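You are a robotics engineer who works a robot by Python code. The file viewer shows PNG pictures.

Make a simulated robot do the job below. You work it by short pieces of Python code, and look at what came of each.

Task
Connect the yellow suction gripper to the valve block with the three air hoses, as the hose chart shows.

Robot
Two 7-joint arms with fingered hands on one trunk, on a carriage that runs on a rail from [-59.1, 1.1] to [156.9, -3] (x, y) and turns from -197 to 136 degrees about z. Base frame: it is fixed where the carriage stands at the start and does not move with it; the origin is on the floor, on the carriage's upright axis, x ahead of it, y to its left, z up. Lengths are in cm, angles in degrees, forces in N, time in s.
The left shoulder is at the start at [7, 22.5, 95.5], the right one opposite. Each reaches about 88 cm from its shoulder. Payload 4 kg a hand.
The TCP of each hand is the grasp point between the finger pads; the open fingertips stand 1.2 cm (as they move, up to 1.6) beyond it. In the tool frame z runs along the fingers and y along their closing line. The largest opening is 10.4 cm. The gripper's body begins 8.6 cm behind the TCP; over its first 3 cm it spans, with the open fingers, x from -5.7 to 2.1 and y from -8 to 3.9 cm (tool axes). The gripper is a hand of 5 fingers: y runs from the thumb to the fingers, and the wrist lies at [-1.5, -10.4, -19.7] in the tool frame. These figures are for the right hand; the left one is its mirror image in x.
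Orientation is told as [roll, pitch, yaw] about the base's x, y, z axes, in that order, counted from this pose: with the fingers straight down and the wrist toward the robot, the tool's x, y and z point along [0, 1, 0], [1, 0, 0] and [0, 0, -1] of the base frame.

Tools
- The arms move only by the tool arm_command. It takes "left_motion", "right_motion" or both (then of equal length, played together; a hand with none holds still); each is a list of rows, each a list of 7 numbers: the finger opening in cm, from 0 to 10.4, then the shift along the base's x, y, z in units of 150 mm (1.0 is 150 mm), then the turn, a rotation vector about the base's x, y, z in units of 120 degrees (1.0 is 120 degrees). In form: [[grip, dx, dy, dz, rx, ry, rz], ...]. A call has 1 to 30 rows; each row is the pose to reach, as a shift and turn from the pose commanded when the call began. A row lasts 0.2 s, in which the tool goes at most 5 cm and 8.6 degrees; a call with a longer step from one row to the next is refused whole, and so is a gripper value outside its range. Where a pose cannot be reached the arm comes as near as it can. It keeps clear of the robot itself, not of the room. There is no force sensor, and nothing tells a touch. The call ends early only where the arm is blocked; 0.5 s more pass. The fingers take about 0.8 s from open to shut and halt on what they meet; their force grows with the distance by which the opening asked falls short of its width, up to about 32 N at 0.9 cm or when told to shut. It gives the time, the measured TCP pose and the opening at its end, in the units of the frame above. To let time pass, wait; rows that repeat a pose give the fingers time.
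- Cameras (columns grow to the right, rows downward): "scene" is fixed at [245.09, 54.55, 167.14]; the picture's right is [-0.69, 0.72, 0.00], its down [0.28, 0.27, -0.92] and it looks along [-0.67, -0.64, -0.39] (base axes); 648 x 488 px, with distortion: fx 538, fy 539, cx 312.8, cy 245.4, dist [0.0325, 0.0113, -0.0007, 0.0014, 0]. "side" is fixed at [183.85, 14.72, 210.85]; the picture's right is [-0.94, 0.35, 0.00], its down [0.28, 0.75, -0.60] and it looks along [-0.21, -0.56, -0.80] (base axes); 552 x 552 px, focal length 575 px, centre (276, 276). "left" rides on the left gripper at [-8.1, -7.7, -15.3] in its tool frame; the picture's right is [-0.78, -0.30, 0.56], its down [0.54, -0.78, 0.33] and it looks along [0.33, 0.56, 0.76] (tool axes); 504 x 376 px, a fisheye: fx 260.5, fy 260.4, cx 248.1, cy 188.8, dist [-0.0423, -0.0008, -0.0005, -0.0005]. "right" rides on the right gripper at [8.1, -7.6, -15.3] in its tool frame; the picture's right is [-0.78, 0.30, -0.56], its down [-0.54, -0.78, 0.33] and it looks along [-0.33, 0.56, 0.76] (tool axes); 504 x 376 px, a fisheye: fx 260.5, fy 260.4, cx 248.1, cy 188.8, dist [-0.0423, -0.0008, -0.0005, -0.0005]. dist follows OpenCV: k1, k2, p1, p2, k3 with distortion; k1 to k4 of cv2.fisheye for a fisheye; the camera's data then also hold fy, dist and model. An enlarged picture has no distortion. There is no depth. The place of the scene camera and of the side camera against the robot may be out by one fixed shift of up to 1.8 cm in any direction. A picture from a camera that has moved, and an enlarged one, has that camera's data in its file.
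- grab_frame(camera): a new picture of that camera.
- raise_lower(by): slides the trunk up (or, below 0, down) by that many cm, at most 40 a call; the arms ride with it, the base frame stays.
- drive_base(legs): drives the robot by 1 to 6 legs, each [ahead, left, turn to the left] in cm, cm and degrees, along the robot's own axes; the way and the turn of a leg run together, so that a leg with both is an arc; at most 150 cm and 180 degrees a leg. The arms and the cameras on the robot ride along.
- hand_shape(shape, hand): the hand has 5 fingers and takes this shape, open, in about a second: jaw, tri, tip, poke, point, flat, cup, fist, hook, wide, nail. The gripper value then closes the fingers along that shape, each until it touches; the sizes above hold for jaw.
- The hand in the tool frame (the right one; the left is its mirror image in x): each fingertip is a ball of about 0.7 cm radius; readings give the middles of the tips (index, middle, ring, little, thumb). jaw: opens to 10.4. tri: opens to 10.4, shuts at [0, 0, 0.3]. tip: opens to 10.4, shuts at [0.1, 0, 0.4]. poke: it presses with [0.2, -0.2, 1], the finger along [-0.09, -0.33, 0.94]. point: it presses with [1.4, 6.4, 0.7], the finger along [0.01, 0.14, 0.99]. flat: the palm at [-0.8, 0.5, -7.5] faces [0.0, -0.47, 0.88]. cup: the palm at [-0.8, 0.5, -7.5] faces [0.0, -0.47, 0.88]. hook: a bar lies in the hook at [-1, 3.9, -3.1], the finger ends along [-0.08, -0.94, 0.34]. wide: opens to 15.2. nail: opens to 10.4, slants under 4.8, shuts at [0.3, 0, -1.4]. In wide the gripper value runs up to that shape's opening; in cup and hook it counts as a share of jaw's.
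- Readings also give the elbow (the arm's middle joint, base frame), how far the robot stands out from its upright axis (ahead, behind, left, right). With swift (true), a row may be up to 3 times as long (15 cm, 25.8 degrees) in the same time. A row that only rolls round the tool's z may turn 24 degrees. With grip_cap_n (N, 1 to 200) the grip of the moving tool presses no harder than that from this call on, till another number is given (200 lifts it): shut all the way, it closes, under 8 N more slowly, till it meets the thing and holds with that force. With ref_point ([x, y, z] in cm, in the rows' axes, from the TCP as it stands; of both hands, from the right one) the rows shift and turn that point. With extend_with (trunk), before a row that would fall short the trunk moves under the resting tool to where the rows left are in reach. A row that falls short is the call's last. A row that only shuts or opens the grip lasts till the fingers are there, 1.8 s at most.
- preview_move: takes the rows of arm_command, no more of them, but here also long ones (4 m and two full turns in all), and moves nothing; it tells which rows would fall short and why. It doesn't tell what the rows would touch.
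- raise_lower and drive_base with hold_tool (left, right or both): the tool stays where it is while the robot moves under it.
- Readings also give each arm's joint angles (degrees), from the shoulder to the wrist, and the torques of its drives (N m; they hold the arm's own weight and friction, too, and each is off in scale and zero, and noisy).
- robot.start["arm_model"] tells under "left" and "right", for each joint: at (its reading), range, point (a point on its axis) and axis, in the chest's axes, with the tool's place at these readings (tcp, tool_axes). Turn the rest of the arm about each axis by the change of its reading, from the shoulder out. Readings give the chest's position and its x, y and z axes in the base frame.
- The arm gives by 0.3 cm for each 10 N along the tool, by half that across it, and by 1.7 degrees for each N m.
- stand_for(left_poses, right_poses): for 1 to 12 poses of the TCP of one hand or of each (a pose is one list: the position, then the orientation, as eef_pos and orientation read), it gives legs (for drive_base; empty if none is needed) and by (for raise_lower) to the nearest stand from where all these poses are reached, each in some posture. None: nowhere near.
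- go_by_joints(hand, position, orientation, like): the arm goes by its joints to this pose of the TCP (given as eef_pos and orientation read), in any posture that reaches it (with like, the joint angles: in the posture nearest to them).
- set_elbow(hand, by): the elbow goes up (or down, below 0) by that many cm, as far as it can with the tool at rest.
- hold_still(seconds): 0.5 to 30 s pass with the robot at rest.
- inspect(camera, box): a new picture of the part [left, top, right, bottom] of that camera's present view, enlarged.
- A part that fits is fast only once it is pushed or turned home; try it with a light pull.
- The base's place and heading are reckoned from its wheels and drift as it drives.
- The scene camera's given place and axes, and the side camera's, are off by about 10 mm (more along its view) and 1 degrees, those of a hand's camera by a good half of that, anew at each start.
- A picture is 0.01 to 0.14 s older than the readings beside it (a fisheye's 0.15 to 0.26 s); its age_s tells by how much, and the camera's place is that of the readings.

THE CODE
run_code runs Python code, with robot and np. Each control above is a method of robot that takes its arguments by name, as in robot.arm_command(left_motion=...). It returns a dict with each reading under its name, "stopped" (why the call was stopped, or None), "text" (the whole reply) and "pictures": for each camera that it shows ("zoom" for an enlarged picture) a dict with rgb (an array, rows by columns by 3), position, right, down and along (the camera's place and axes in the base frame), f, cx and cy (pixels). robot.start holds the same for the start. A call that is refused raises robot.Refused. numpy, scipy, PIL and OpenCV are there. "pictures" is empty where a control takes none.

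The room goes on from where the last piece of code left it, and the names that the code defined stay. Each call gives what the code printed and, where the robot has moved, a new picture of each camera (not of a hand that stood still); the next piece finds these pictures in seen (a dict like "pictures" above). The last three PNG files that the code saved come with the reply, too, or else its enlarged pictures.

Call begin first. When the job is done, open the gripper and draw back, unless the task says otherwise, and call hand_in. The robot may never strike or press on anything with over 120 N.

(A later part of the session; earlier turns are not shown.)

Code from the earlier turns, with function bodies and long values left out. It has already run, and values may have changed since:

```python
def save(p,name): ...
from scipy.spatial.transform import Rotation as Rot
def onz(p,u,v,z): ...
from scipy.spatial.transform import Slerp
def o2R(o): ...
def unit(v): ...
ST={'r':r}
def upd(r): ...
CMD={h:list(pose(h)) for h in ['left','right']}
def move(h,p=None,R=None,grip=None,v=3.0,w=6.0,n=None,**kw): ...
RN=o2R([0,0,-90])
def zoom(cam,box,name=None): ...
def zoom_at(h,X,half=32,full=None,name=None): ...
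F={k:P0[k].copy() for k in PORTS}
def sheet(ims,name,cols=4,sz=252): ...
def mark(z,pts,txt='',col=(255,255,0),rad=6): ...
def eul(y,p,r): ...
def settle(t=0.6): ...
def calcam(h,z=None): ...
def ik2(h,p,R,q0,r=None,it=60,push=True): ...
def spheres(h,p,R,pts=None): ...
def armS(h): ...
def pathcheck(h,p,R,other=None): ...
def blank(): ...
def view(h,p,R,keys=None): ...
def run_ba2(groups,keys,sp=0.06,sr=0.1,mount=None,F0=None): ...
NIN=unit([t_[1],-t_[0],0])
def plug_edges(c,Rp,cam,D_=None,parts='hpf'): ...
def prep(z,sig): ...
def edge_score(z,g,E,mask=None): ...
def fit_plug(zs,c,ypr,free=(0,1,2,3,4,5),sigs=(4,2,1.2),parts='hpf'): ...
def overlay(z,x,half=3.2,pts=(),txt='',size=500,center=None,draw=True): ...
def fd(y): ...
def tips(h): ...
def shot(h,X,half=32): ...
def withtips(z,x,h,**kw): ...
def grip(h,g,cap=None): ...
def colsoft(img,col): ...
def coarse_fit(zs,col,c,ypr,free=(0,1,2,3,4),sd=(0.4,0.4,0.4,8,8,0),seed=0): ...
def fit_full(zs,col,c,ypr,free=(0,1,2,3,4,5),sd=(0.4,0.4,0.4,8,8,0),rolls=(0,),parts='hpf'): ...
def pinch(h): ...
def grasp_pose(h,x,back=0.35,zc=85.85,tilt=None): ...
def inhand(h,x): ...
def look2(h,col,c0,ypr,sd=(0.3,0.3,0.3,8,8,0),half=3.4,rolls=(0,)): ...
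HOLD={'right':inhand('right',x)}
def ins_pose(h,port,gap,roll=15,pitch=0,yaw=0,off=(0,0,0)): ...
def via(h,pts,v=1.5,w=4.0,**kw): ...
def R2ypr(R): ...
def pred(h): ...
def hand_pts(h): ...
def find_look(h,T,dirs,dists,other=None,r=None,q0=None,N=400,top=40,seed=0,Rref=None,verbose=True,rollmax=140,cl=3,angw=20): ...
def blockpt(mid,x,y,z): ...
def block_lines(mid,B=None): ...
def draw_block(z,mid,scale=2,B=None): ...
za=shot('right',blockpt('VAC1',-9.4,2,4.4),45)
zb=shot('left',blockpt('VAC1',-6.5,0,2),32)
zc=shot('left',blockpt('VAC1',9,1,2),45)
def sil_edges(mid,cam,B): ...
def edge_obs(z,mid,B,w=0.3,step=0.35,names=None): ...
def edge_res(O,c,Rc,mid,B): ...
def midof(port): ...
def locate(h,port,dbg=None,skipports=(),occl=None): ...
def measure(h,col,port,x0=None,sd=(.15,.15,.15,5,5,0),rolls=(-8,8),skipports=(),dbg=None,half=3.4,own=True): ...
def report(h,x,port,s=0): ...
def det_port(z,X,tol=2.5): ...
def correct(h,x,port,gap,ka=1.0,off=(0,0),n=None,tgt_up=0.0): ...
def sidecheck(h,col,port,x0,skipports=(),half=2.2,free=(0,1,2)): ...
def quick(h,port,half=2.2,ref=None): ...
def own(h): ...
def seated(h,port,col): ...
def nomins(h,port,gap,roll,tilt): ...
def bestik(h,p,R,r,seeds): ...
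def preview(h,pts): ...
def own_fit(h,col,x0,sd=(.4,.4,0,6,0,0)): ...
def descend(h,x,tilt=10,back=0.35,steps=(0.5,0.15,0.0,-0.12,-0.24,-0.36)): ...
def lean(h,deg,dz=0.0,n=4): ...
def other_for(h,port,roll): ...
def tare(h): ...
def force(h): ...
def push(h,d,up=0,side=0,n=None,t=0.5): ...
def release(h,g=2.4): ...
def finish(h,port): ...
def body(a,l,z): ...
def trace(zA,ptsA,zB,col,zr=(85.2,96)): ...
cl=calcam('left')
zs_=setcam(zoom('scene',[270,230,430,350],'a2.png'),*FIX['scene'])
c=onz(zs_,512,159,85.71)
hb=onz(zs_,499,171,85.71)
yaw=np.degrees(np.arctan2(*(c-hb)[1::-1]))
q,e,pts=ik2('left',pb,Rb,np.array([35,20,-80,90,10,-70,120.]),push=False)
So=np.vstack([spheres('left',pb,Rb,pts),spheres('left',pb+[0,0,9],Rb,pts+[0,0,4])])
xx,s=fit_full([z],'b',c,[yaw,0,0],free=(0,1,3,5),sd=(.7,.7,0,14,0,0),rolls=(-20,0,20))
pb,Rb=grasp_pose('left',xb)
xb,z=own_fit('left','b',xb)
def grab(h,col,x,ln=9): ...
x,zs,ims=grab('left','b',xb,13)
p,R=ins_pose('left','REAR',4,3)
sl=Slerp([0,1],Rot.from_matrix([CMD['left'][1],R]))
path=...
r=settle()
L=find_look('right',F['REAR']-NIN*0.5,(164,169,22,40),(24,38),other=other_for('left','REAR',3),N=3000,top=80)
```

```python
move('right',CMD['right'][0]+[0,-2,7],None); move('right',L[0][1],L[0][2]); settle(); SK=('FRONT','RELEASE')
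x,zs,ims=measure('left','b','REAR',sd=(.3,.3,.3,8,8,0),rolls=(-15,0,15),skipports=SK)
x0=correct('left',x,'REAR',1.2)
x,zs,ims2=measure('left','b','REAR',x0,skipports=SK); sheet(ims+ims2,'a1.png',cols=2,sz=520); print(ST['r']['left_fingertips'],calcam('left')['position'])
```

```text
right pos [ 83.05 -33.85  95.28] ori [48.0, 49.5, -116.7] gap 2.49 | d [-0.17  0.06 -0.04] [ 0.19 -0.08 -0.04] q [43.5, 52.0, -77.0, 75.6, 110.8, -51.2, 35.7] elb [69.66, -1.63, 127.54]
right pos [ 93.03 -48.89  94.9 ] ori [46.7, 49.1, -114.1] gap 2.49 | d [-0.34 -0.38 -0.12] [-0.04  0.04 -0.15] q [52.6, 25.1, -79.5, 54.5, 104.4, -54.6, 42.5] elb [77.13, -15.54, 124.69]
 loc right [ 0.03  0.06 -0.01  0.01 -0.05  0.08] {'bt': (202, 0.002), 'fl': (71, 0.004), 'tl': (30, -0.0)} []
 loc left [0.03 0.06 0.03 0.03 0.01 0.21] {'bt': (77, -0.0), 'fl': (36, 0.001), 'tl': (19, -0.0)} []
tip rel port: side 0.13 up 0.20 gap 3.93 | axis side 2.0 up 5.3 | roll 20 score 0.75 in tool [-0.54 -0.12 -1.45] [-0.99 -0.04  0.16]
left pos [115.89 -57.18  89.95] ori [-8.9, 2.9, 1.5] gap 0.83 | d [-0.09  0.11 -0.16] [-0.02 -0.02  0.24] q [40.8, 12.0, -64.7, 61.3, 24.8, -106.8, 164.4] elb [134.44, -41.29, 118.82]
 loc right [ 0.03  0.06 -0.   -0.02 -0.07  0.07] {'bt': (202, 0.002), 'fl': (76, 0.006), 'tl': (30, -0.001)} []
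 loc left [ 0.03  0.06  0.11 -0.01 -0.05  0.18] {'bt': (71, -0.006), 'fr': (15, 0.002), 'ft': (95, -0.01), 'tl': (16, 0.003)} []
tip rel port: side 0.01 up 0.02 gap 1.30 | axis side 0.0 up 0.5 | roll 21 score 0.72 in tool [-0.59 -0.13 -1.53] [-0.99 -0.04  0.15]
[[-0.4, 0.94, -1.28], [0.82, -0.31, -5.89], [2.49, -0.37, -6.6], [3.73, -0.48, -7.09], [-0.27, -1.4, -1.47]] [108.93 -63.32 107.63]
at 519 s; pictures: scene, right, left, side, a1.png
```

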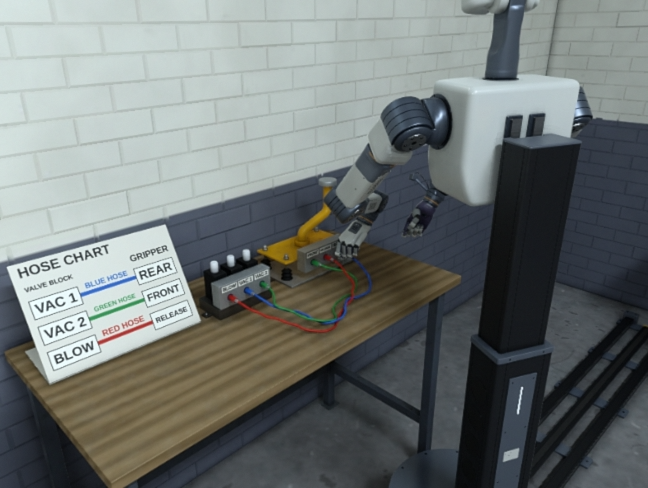

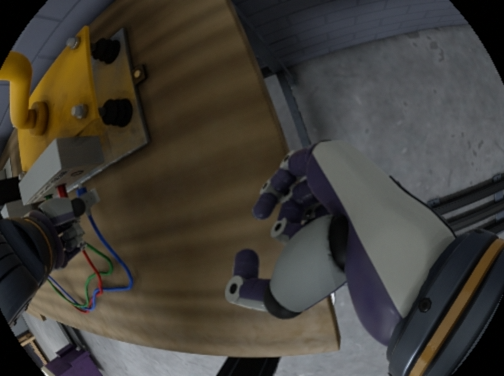

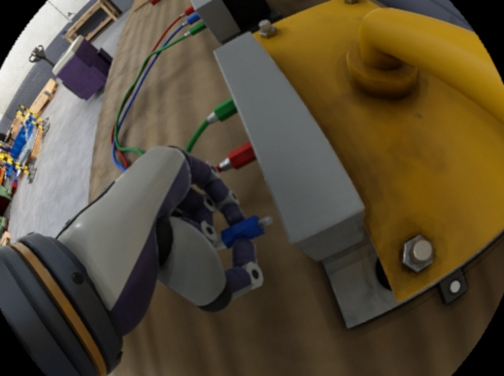

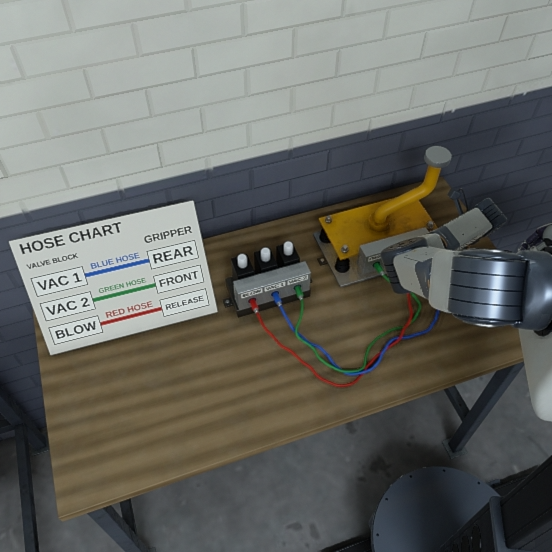

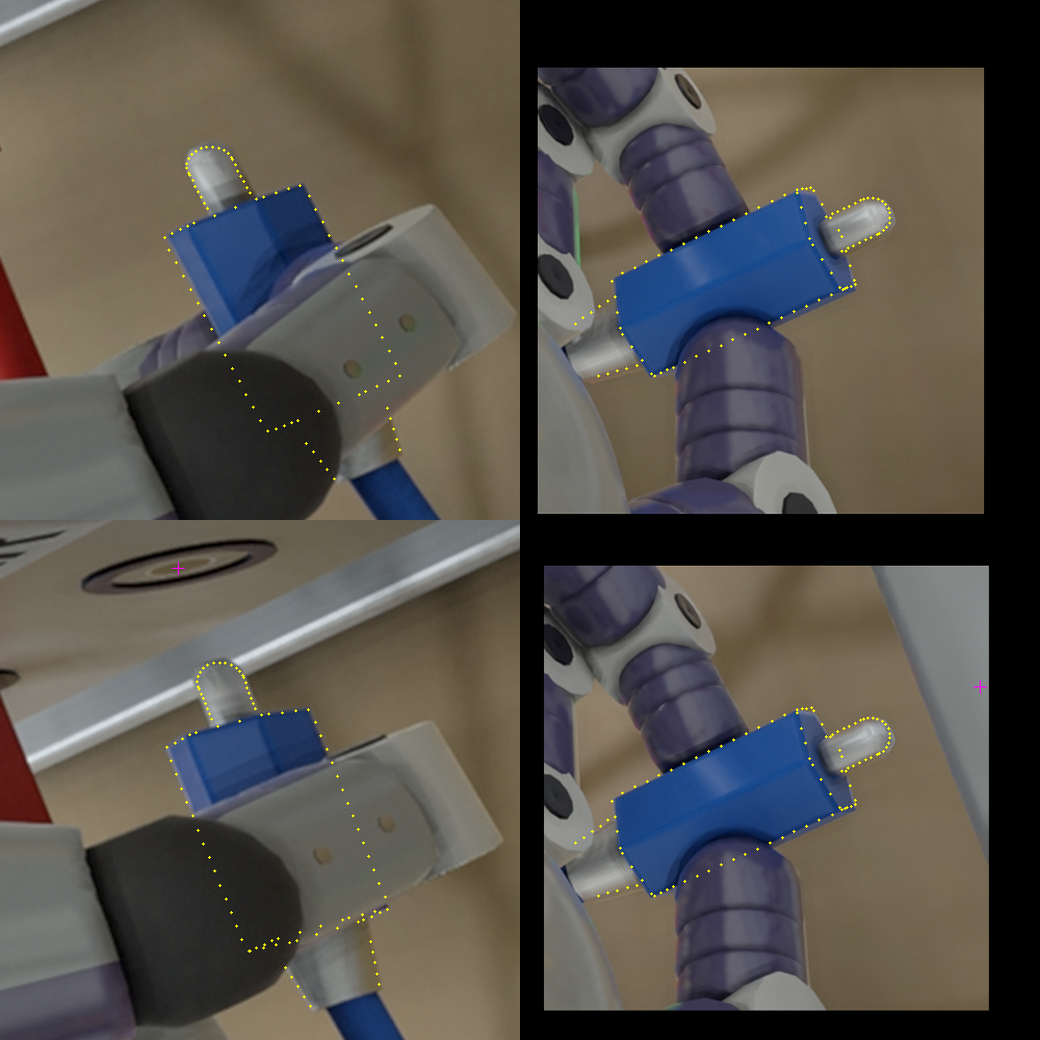

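```python
x0=correct('left',x,'REAR',0.2,ka=0.0)
x,zs,ims=sidecheck('left','b','REAR',x0,skipports=SK); sheet(ims,'a1.png',cols=3,sz=480); ZH=zs[0]; tare('left')
zoom('side',[400,140,500,240],'a2.png')
```

```text
left pos [115.81 -58.27  90.16] ori [-9.0, 2.9, 1.5] gap 0.83 | d [-0.14  0.11  0.07] [-0.12 -0.03  0.24] q [41.9, 11.5, -64.4, 58.8, 24.7, -105.5, 163.0] elb [134.31, -41.3, 119.09]
 loc right [ 0.03  0.04  0.01  0.05 -0.07  0.06] {'bt': (193, 0.001), 'fl': (26, 0.015), 'tl': (30, -0.001)} []
 loc left [ 0.06 -0.03  0.01  0.01 -0.01  0.16] {'bt': (72, -0.003), 'fr': (10, 0.001), 'ft': (92, -0.006), 'tl': (15, 0.003)} []
tip rel port: side -0.03 up 0.08 gap 0.12 | axis side -0.4 up 1.2 | roll 21 score 0.64 in tool [-0.69 -0.07 -1.35] [-0.99 -0.05  0.14]
at 520 s; pictures: scene, left, side, a1.png, a2.png
```

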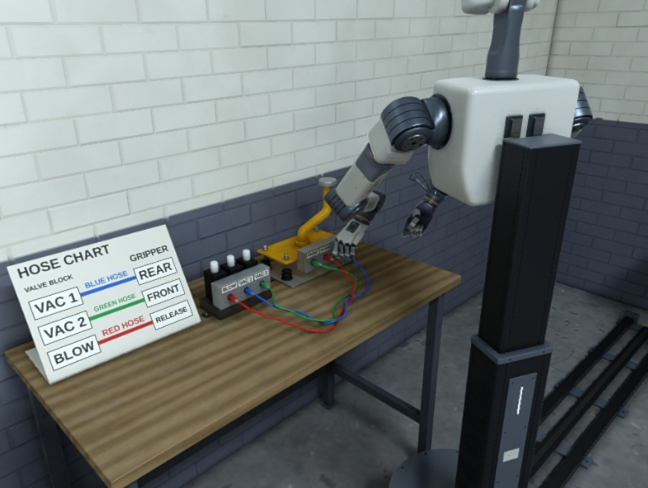

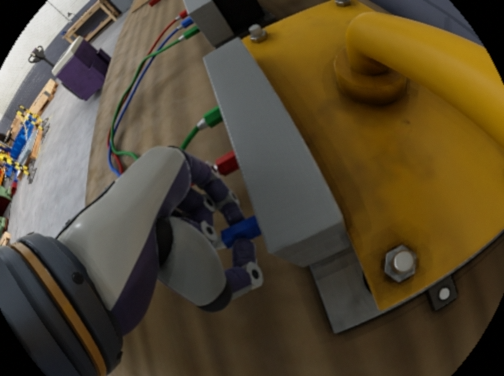

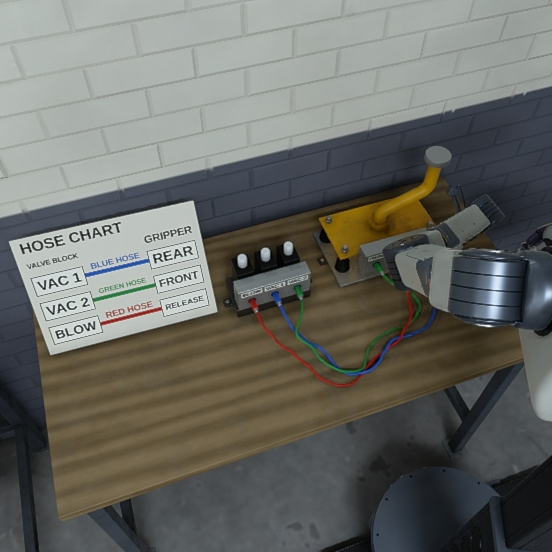

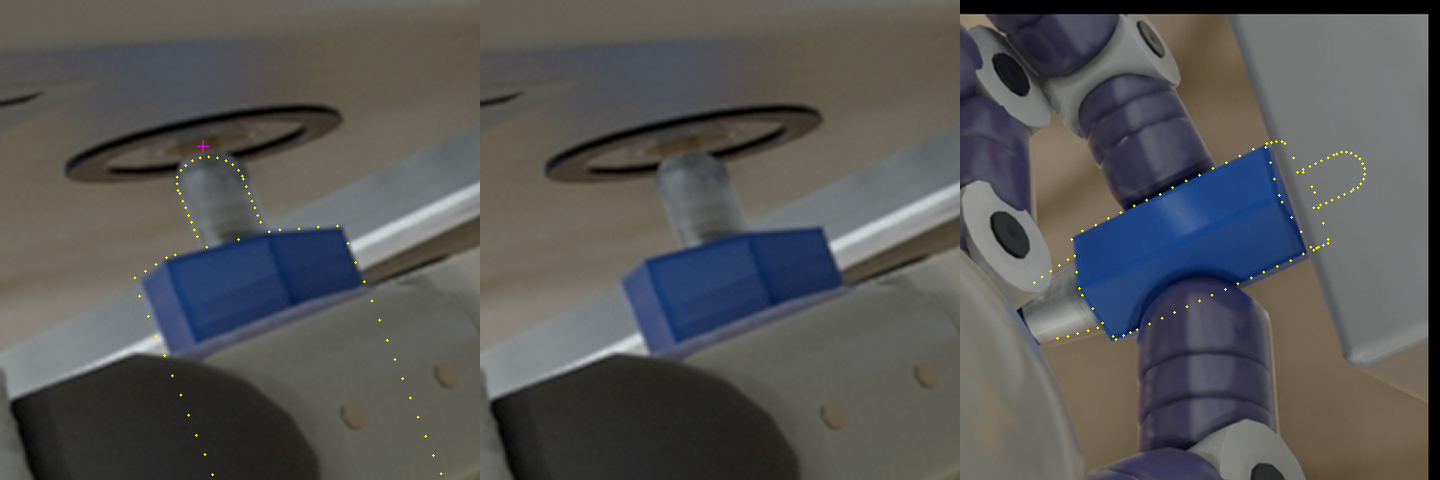

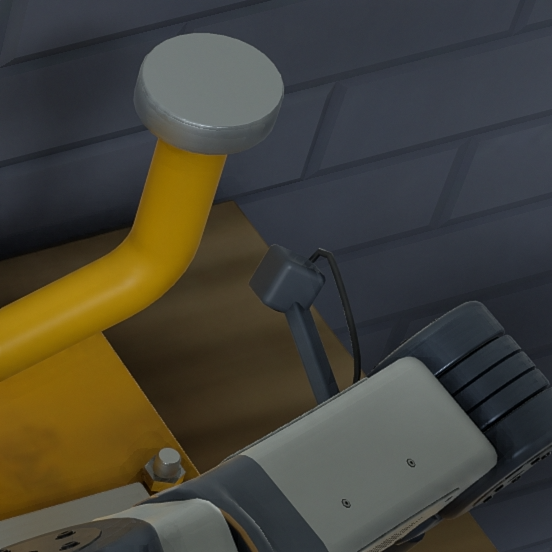

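```python
ims=[]
push('left',0.5,up=-0.04); ims+=[quick('left','REAR',ref=ZH),own('left')]
grip('left',0,20)
push('left',0.4); ims+=[quick('left','REAR',ref=ZH),own('left')]
sheet(ims[0::2]+ims[1::2],'a1.png',cols=2,sz=480)
```

```text
push 0.5 d [-0.08  0.22  0.09] F(in,side,up) [ 3.  -0.4  0.7] [-0.28, 1.01, -1.42] [-0.17, -1.32, -1.46] 0.77
grip 0.68 [-0.37, 0.95, -1.33] [-0.15, -1.33, -1.56] None
push 0.4 d [0.07 0.31 0.03] F(in,side,up) [ 6.7 -2.2  1.8] [-0.37, 0.95, -1.33] [-0.15, -1.33, -1.56] 0.68
at 524 s; pictures: scene, left, side, a1.png
```

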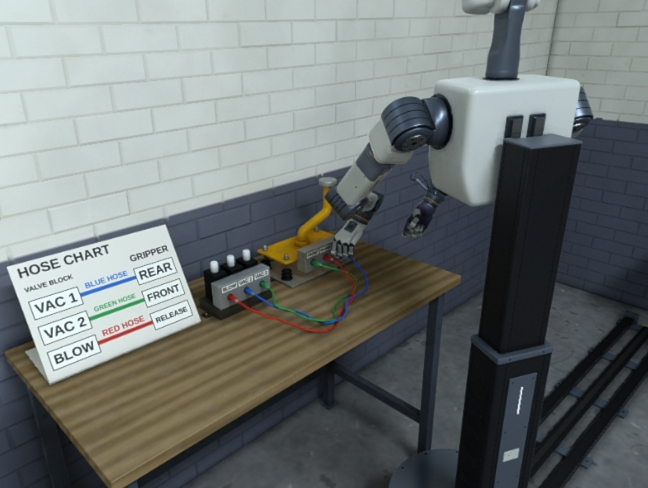

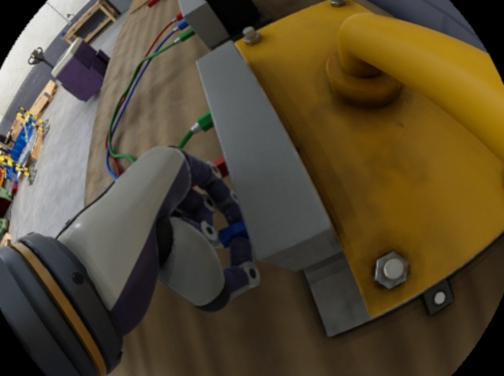

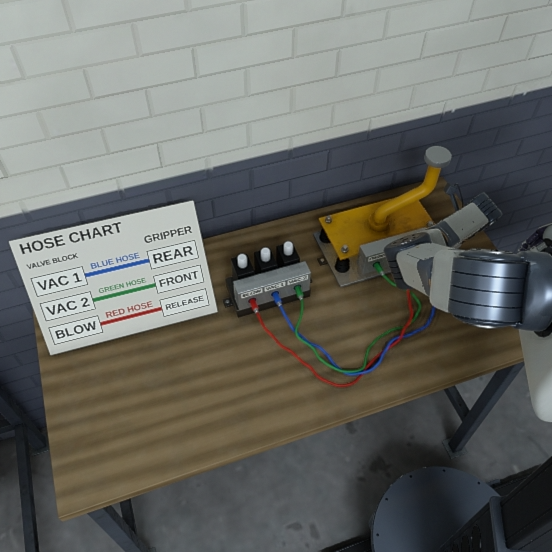

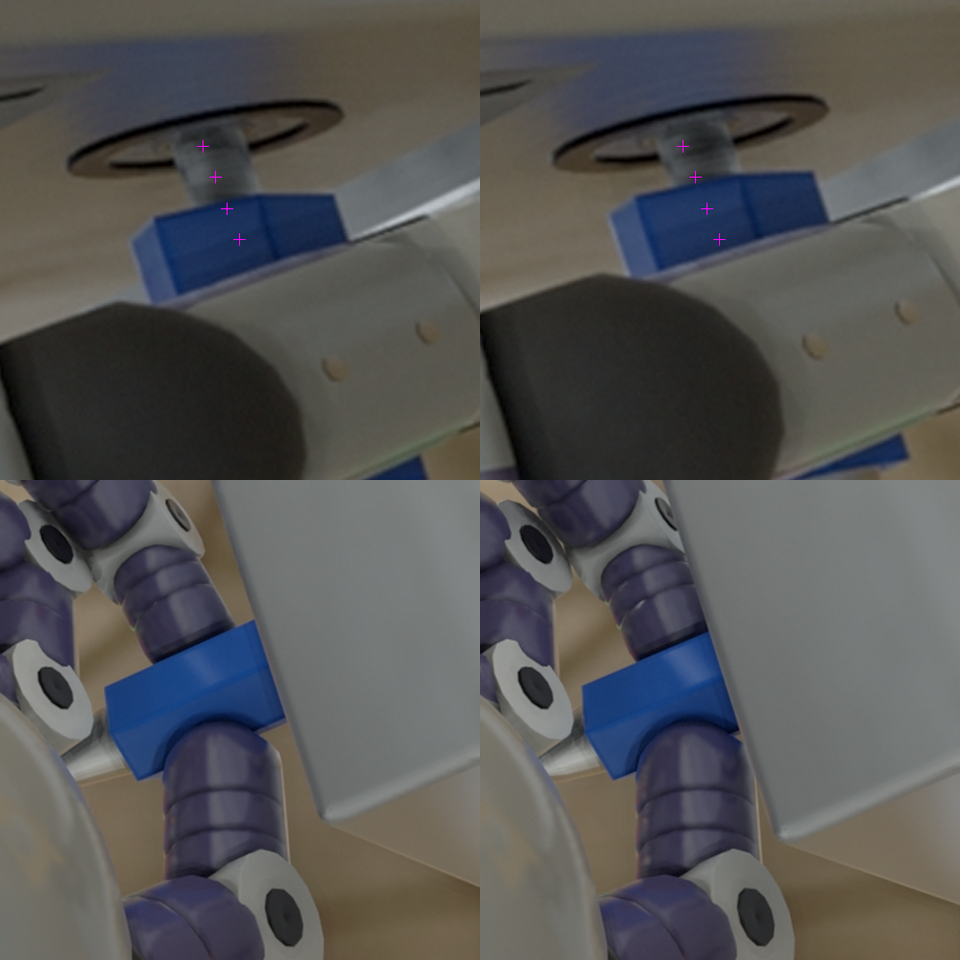

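```python
ims=[]
for i in range(3):
    f=push('left',0.31); ims+=[quick('left','REAR',ref=ZH)]
    if f[0]>22: break
sheet(ims,'a1.png',cols=3,sz=480)
```

```text
push 0.31 d [0.01 0.53 0.07] F(in,side,up) [10.8 -1.7  1.5] [-0.37, 0.95, -1.33] [-0.15, -1.33, -1.56] 0.68
push 0.31 d [-0.08  0.66  0.04] F(in,side,up) [15.1 -1.7  2.5] [-0.37, 0.95, -1.33] [-0.15, -1.33, -1.56] 0.68
push 0.31 d [-0.1   0.59  0.1 ] F(in,side,up) [14.8 -0.9  3.3] [-0.27, 1.01, -1.44] [-0.15, -1.33, -1.56] 0.69
at 527 s; pictures: scene, left, side, a1.png
```

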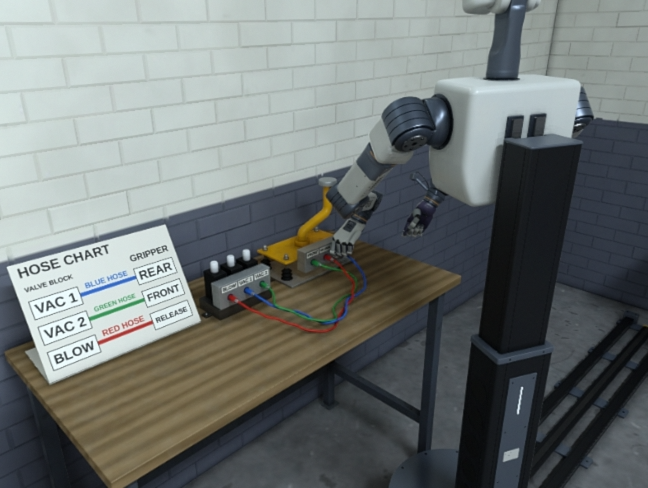

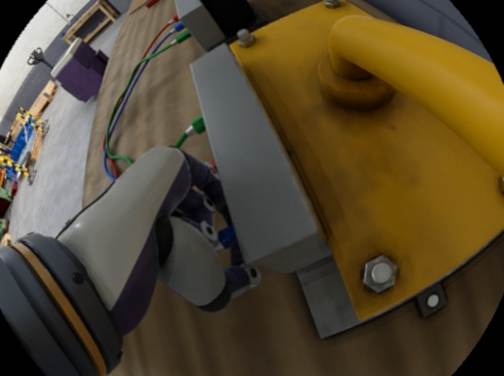

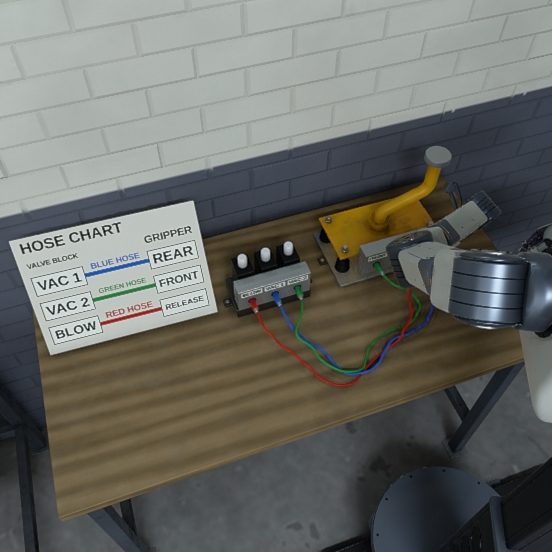

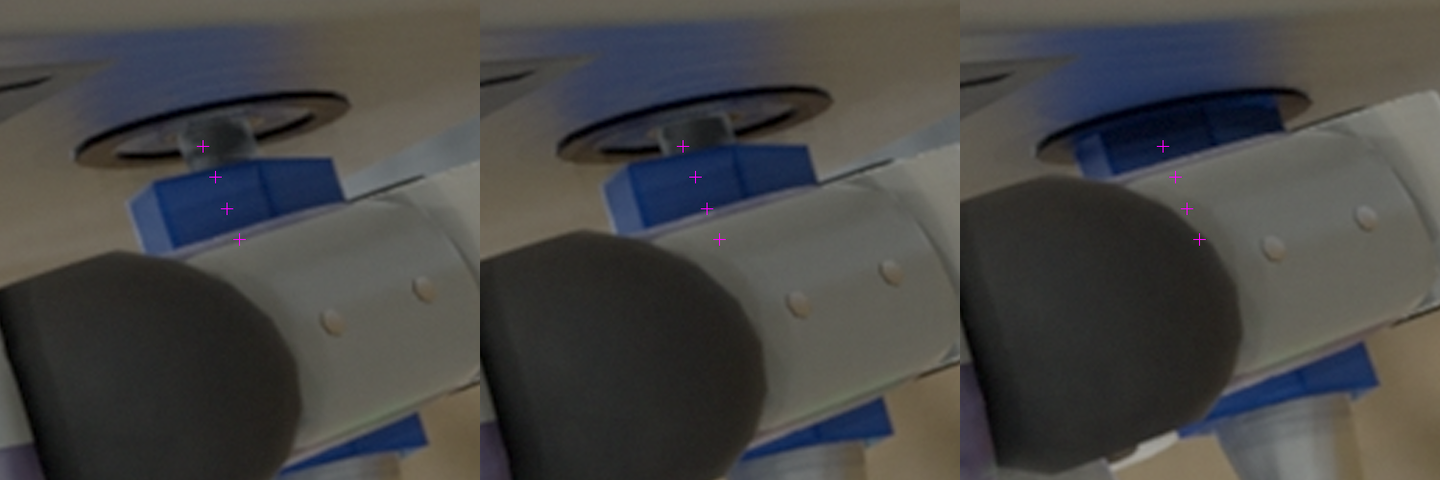

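```python
ims,held=finish('left','REAR'); print(held)
if held:
    grip('left',2.4); settle(0.5); print('F after opening',force('left').round(1)); p,R=CMD['left']; u=unit(-R[:,2]-NIN*np.dot(-R[:,2],NIN))
    via('left',[(p-NIN*0.6+u*1.0,None),(p-NIN*2+u*2.8,None),(p-NIN*4+u*4.5,None)],check=False,v=1.0); settle()
    ims.append(quick('left','REAR',half=5))
sheet(ims,'a1.png',cols=3,sz=480)
```

```text
push 0.2 d [-0.1   0.77  0.09] F(in,side,up) [17.5 -1.5  3.4] [-0.27, 1.01, -1.44] [-0.15, -1.33, -1.56] 0.7
push -1.1655212048097185 d [-0.16 -0.07 -0.05] F(in,side,up) [-2.7 -0.2  1.8] [-0.27, 1.01, -1.44] [-0.42, -1.3, -1.56] 0.68
push -0.15320249150440546 d [-0.14 -0.3  -0.12] F(in,side,up) [-5.9 -0.   0.6] [-0.42, 0.86, -1.43] [-0.42, -1.31, -1.54] 0.68
push 0.3930014140409395 d [-0.16  0.07  0.  ] F(in,side,up) [ 3.  -1.4  3. ] [-0.42, 0.97, -1.36] [-0.28, -1.29, -1.51] 0.68
True
grip 2.49 [-0.24, 1.99, -1.37] [-0.15, -1.92, -1.48] None
F after opening [ 0.3  0.1 -0.5]
left pos [116.07 -55.65  94.56] ori [-8.8, 3.0, 1.3] gap 2.47 | d [-0.13 -0.16  0.02] [0.08 0.08 0.03] q [41.5, 16.2, -65.1, 73.9, 28.4, -115.1, 167.8] elb [136.97, -42.1, 119.39]
at 537 s; pictures: scene, left, side, a1.png
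```

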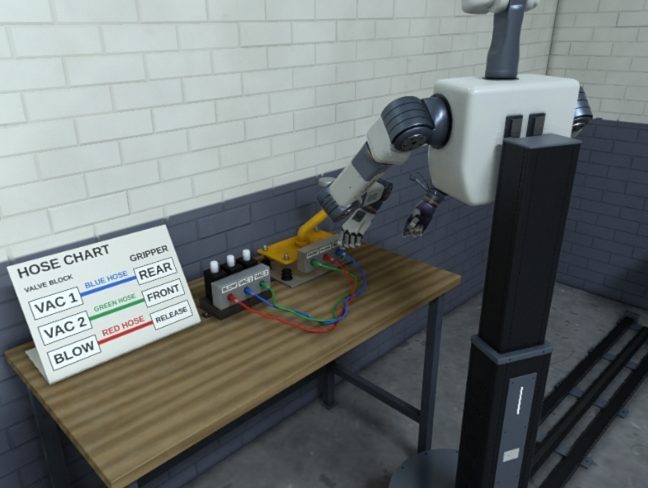

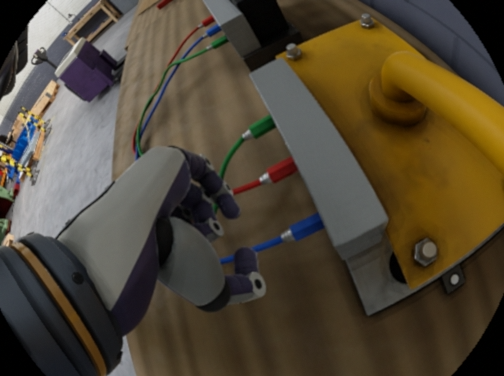

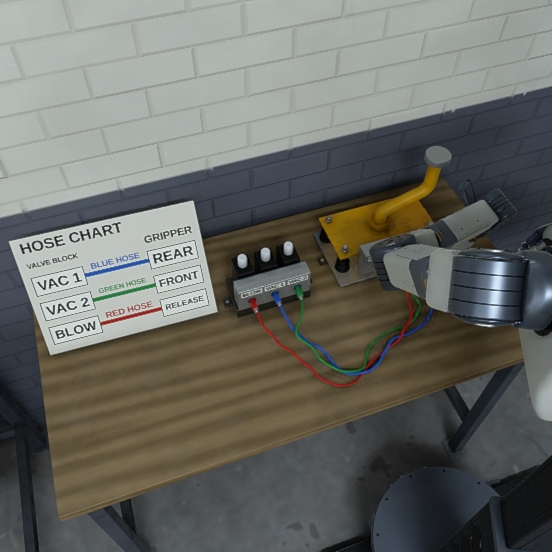

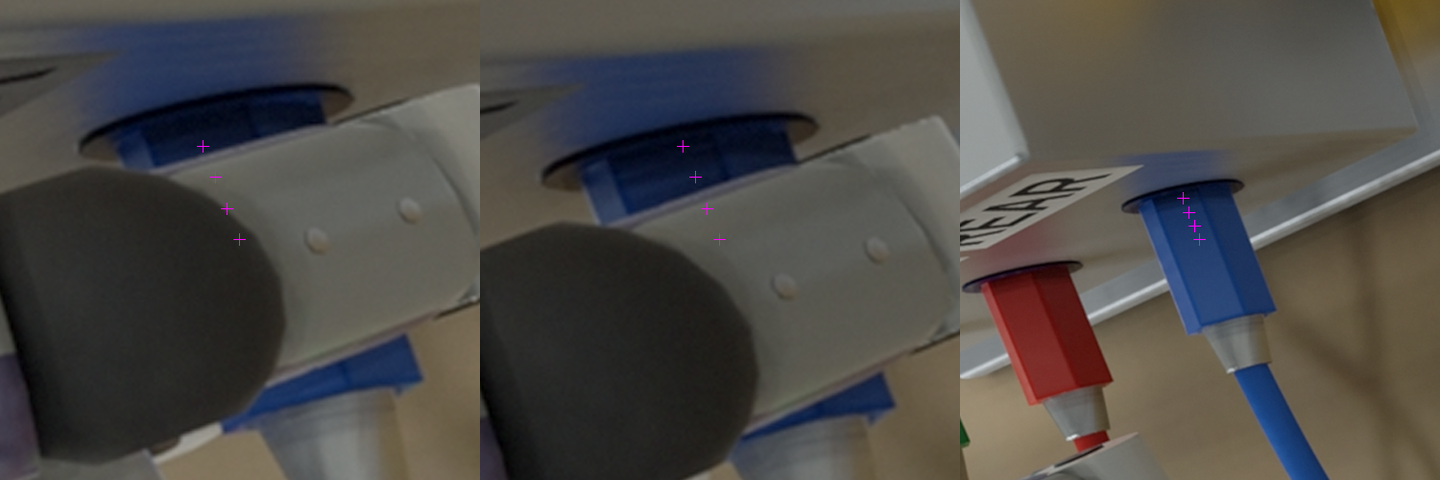

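```python
hd=ST['r']['robot x, y, heading'][2]; RB=o2R([0,0,hd])
prk=body(42,-28,112); print(pathcheck('right',prk,RB))
move('right',CMD['right'][0]+[-3,4,6],None); move('right',prk,RB)
pl=np.array([140,-46,112.]); sl=Slerp([0,1],Rot.from_matrix([CMD['left'][1],RN])); print(pathcheck('left',pl,RN))
via('left',[(CMD['left'][0]+[2,4,3],sl(0.25).as_matrix()),(np.array([128,-48,104.]),sl(0.75).as_matrix()),(pl,RN)],v=3,w=7)
for h in ['left','right']:
    r=upd(robot.hand_shape(shape='jaw',hand=h)); grip(h,10.0)
settle(5)
zoom('scene',[195,215,385,350],'a1.png')
cl=calcam('left'); za=zoom_at('left',F['RELEASE']-NIN*1,45,cl); zb=zoom('scene',[212,265,282,320]); zc=zoom('scene',[295,228,360,278])
sheet([mark(z,[]) for z in (zb,zc)],'a2.png',cols=2,sz=640); save(za,'a3.png')
```

```text
[ 8.73 11.57 12.92]
right pos [ 90.35 -44.53 100.94] ori [46.8, 49.1, -114.3] gap 2.49 | d [-0.02 -0.02 -0.08] [-0.07 -0.02 -0.42] q [55.3, 38.4, -80.1, 73.0, 103.7, -55.9, 50.2] elb [71.89, -10.81, 127.95]
right pos [ 79.27 -27.73 112.01] ori [0.3, 0.0, -116.4] gap 2.49 | d [-0.04 -0.09  0.01] [-0.13 -0.27 -0.2 ] q [63.3, 78.9, -89.3, 136.5, 31.0, -61.5, 74.1] elb [66.67, 8.96, 139.88]
[ 3.68 23.94  8.92]
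Traceback (most recent call last):
  File "code112", line 6, in <module>
    via('left',[(CMD['left'][0]+[2,4,3],sl(0.25).as_matrix()),(np.array([128,-48,104.]),sl(0.75).as_matrix()),(pl,RN)],v=3,w=7)
    ~~~^^^^^^^^^^^^^^^^^^^^^^^^^^^^^^^^^^^^^^^^^^^^^^^^^^^^^^^^^^^^^^^^^^^^^^^^^^^^^^^^^^^^^^^^^^^^^^^^^^^^^^^^^^^^^^^^^^^^^^^^
  File "code40", line 8, in via
    CMD[h]=save_; return runps(h,ps,**kw)
                         ~~~~~^^^^^^^^^^^
  File "code8", line 40, in runps
    if 'every row is in reach' not in pv['text']: raise RuntimeError(pv['text'])
                                                  ^^^^^^^^^^^^^^^^^^^^^^^^^^^^^^
RuntimeError: left hand would fall short: row 14, 15, 16 (row 14: joint 4 at its end (1 is at the shoulder); short by 1.0 cm and 1.0 degrees; the last pose is in reach with the trunk moved by -30.0 cm; with extend_with the robot looks for a place from which the rows are in reach)
left fingertips at the last pose, as now bent (base frame): [[139.7, -48.0, 113.5], [140.8, -45.6, 116.8], [142.4, -45.3, 117.6], [143.5, -45.2, 118.3], [139.7, -44.0, 113.6]]
at 541 s; pictures: scene, right, side
```

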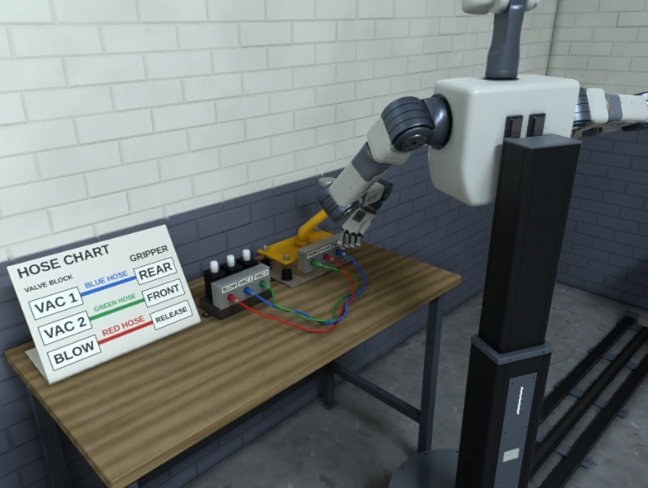

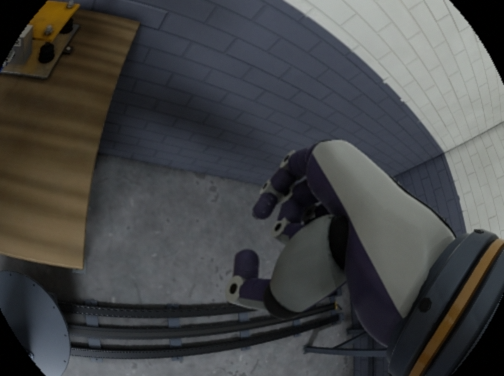

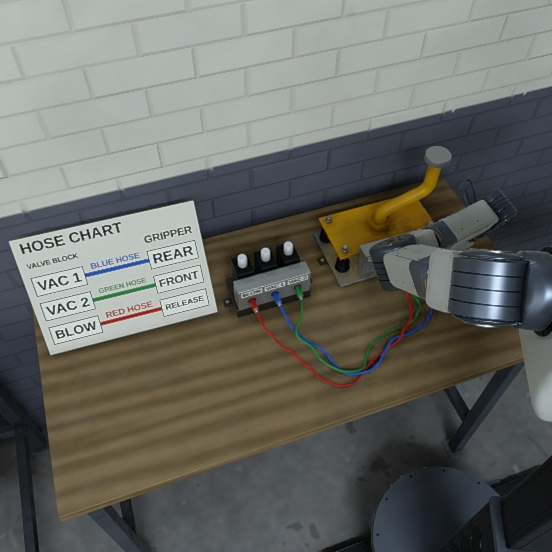

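```python
sl=Slerp([0,1],Rot.from_matrix([CMD['left'][1],RB]))
for pl in [np.array([134,-52,116.]),np.array([130,-52.4,112.]),np.array([129.7,-52.4,108.])]:
    path=[(CMD['left'][0]+[2,4,3],sl(0.2).as_matrix()),(np.array([125,-50,104.]),sl(0.7).as_matrix()),(pl,RB)]
    t=preview('left',path); print(pl,t[:80])
    if 'every row' in t: break
via('left',path,v=3,w=7)
for h in ['left','right']:
    r=upd(robot.hand_shape(shape='jaw',hand=h)); grip(h,10.0)
settle(5)
zoom('scene',[195,215,385,350],'a1.png')
zb=zoom('scene',[212,265,282,320]); zc=zoom('scene',[295,228,360,278])
sheet([mark(z,[]) for z in (zb,zc)],'a2.png',cols=2,sz=640)
za=zoom_at('left',F['RELEASE']-NIN*1,45,calcam('left')); save(za,'a3.png')
```

```text
[134. -52. 116.] every row is in reach
left pos [134.02 -51.95 116.17] ori [0.0, -0.3, -116.4] gap 2.46 | d [0.02 0.05 0.17] [-0.27  0.13 -0.2 ] q [74.9, 91.2, -94.4, 141.0, 40.6, -57.3, 64.9] elb [169.84, -34.41, 143.13]
grip 9.71 [-0.61, 5.64, 0.42] [0.02, -5.81, 0.2] None
grip 9.44 [0.68, 5.27, 0.52] [0.0, -5.75, 0.17] None
at 554 s; pictures: scene, right, left, side, a1.png, a2.png, a3.png
```

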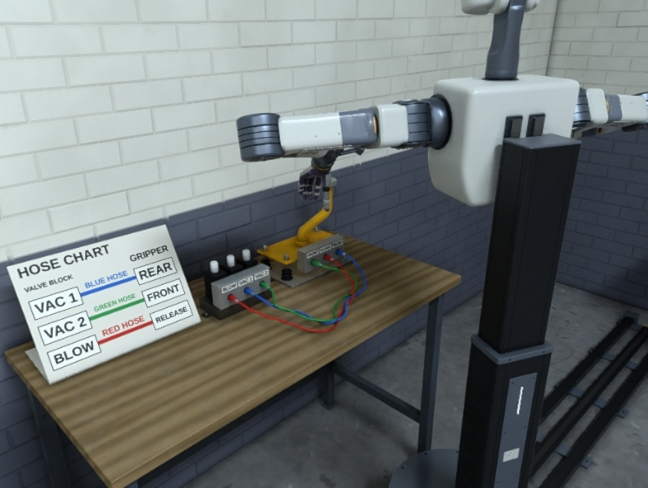

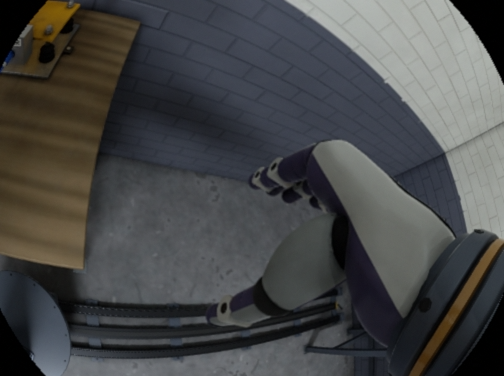

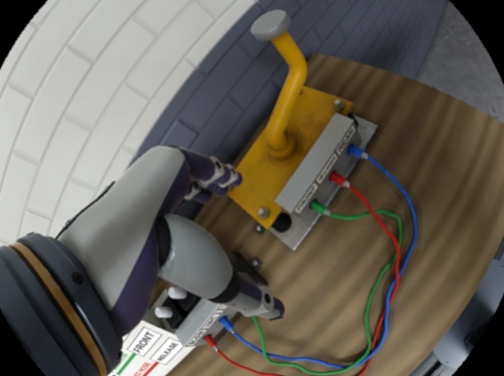

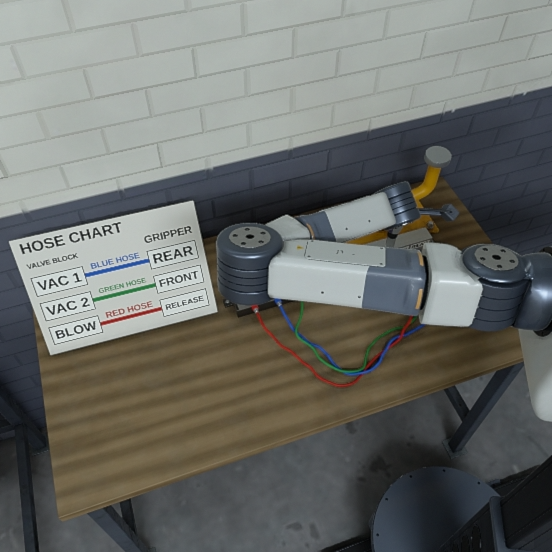

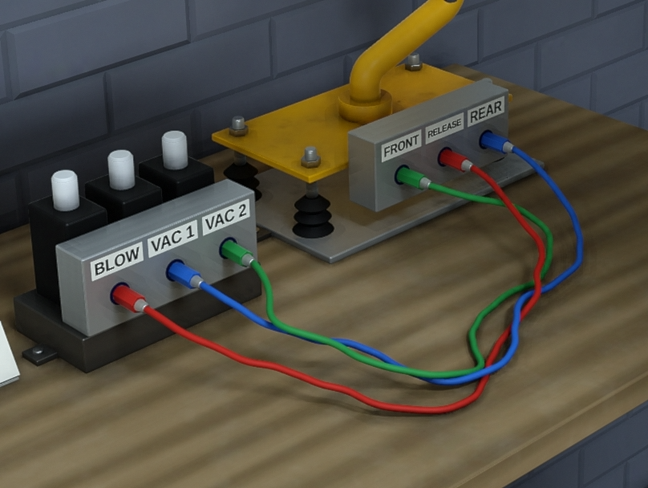

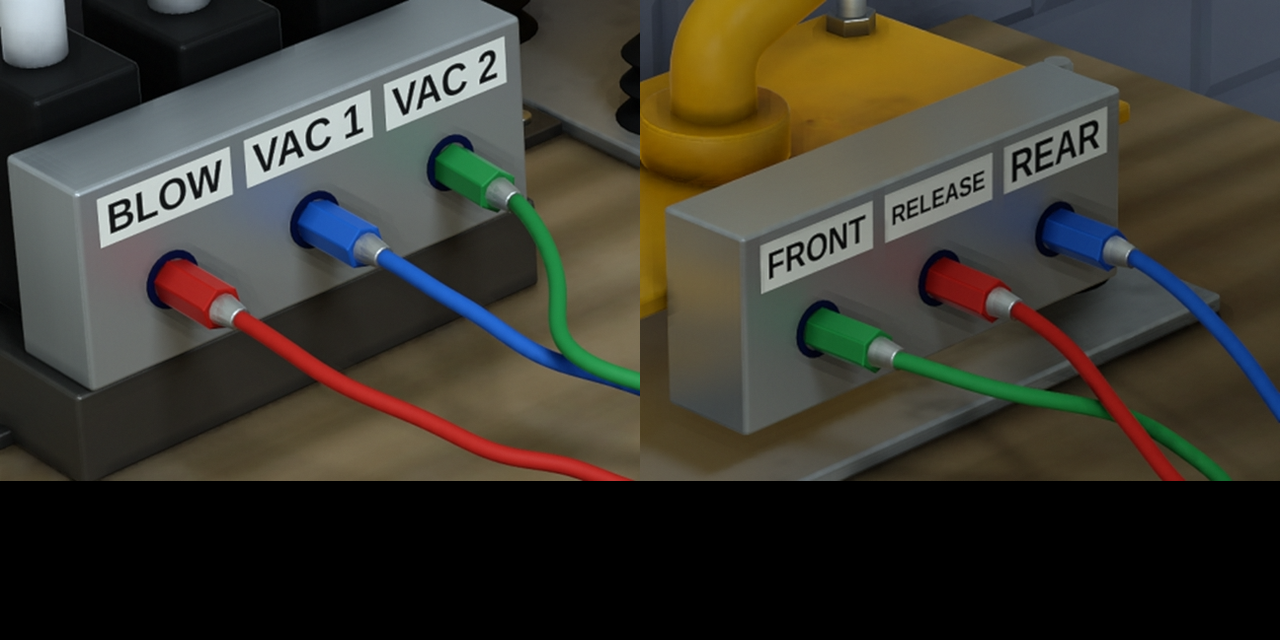

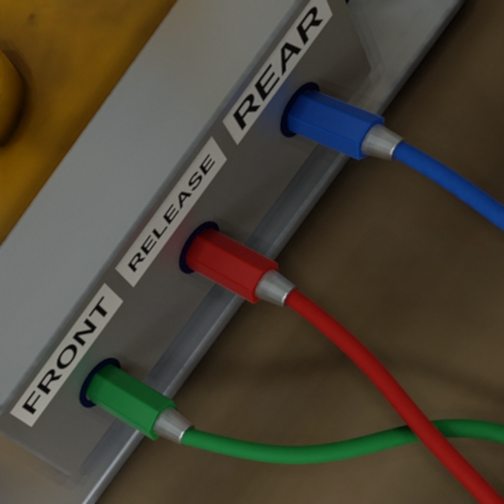

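```python
r = robot.grab_frame(camera="scene")
from PIL import Image
Image.fromarray(r["pictures"]["scene"]["rgb"]).save("final_scene.png")
r2 = robot.grab_frame(camera="side")
Image.fromarray(r2["pictures"]["side"]["rgb"]).save("final_side.png")
r3 = robot.grab_frame(camera="left")
Image.fromarray(r3["pictures"]["left"]["rgb"]).save("final_left.png")
print(r3["text"])
```

```text
taken
at 554 s; pictures: final_scene.png, final_side.png, final_left.png
```

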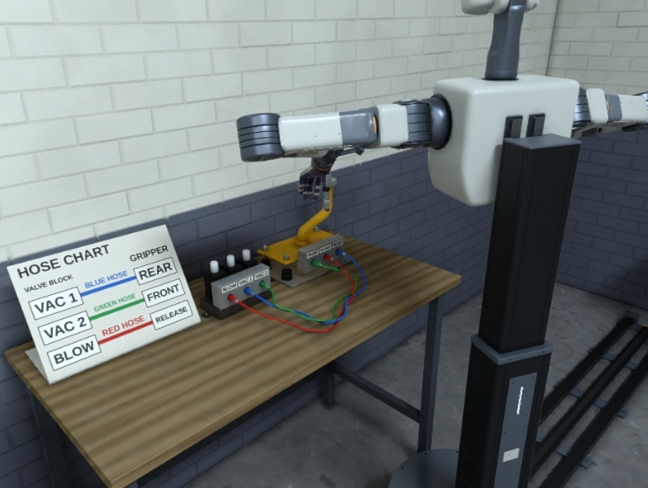

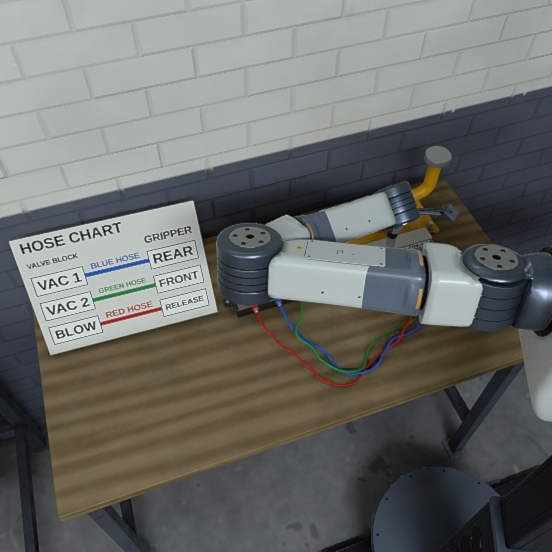

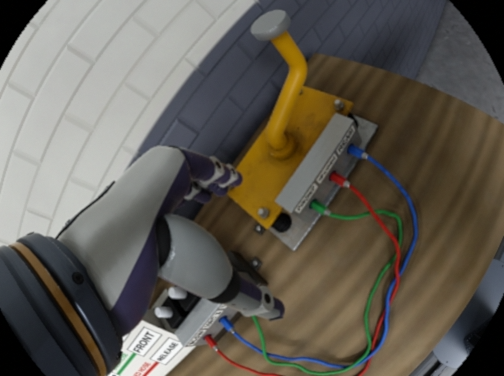

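```python
a = robot.inspect(camera="scene", box=[200,245,290,315])
Image.fromarray(a["pictures"]["zoom"]["rgb"]).save("z1.png")
b = robot.inspect(camera="scene", box=[285,215,375,285])
Image.fromarray(b["pictures"]["zoom"]["rgb"]).save("z2.png")
```

```text
at 554 s; pictures: z1.png, z2.png
```

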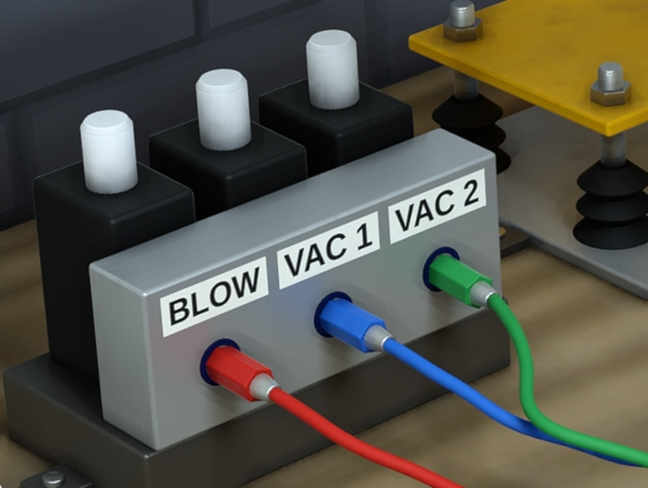

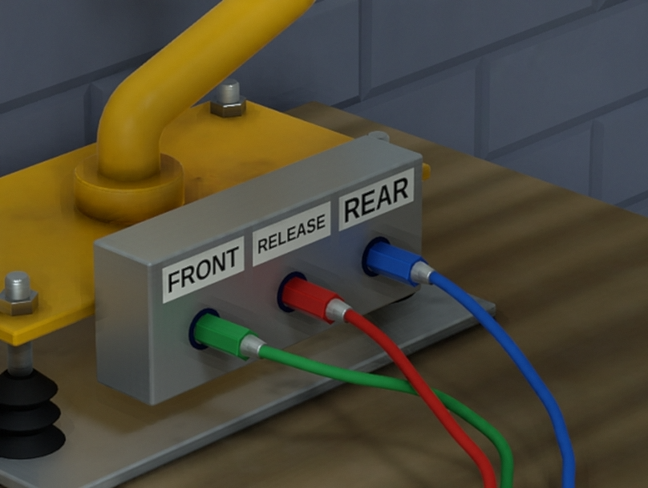

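Request:
hand_in()

```text
Handed in.
```

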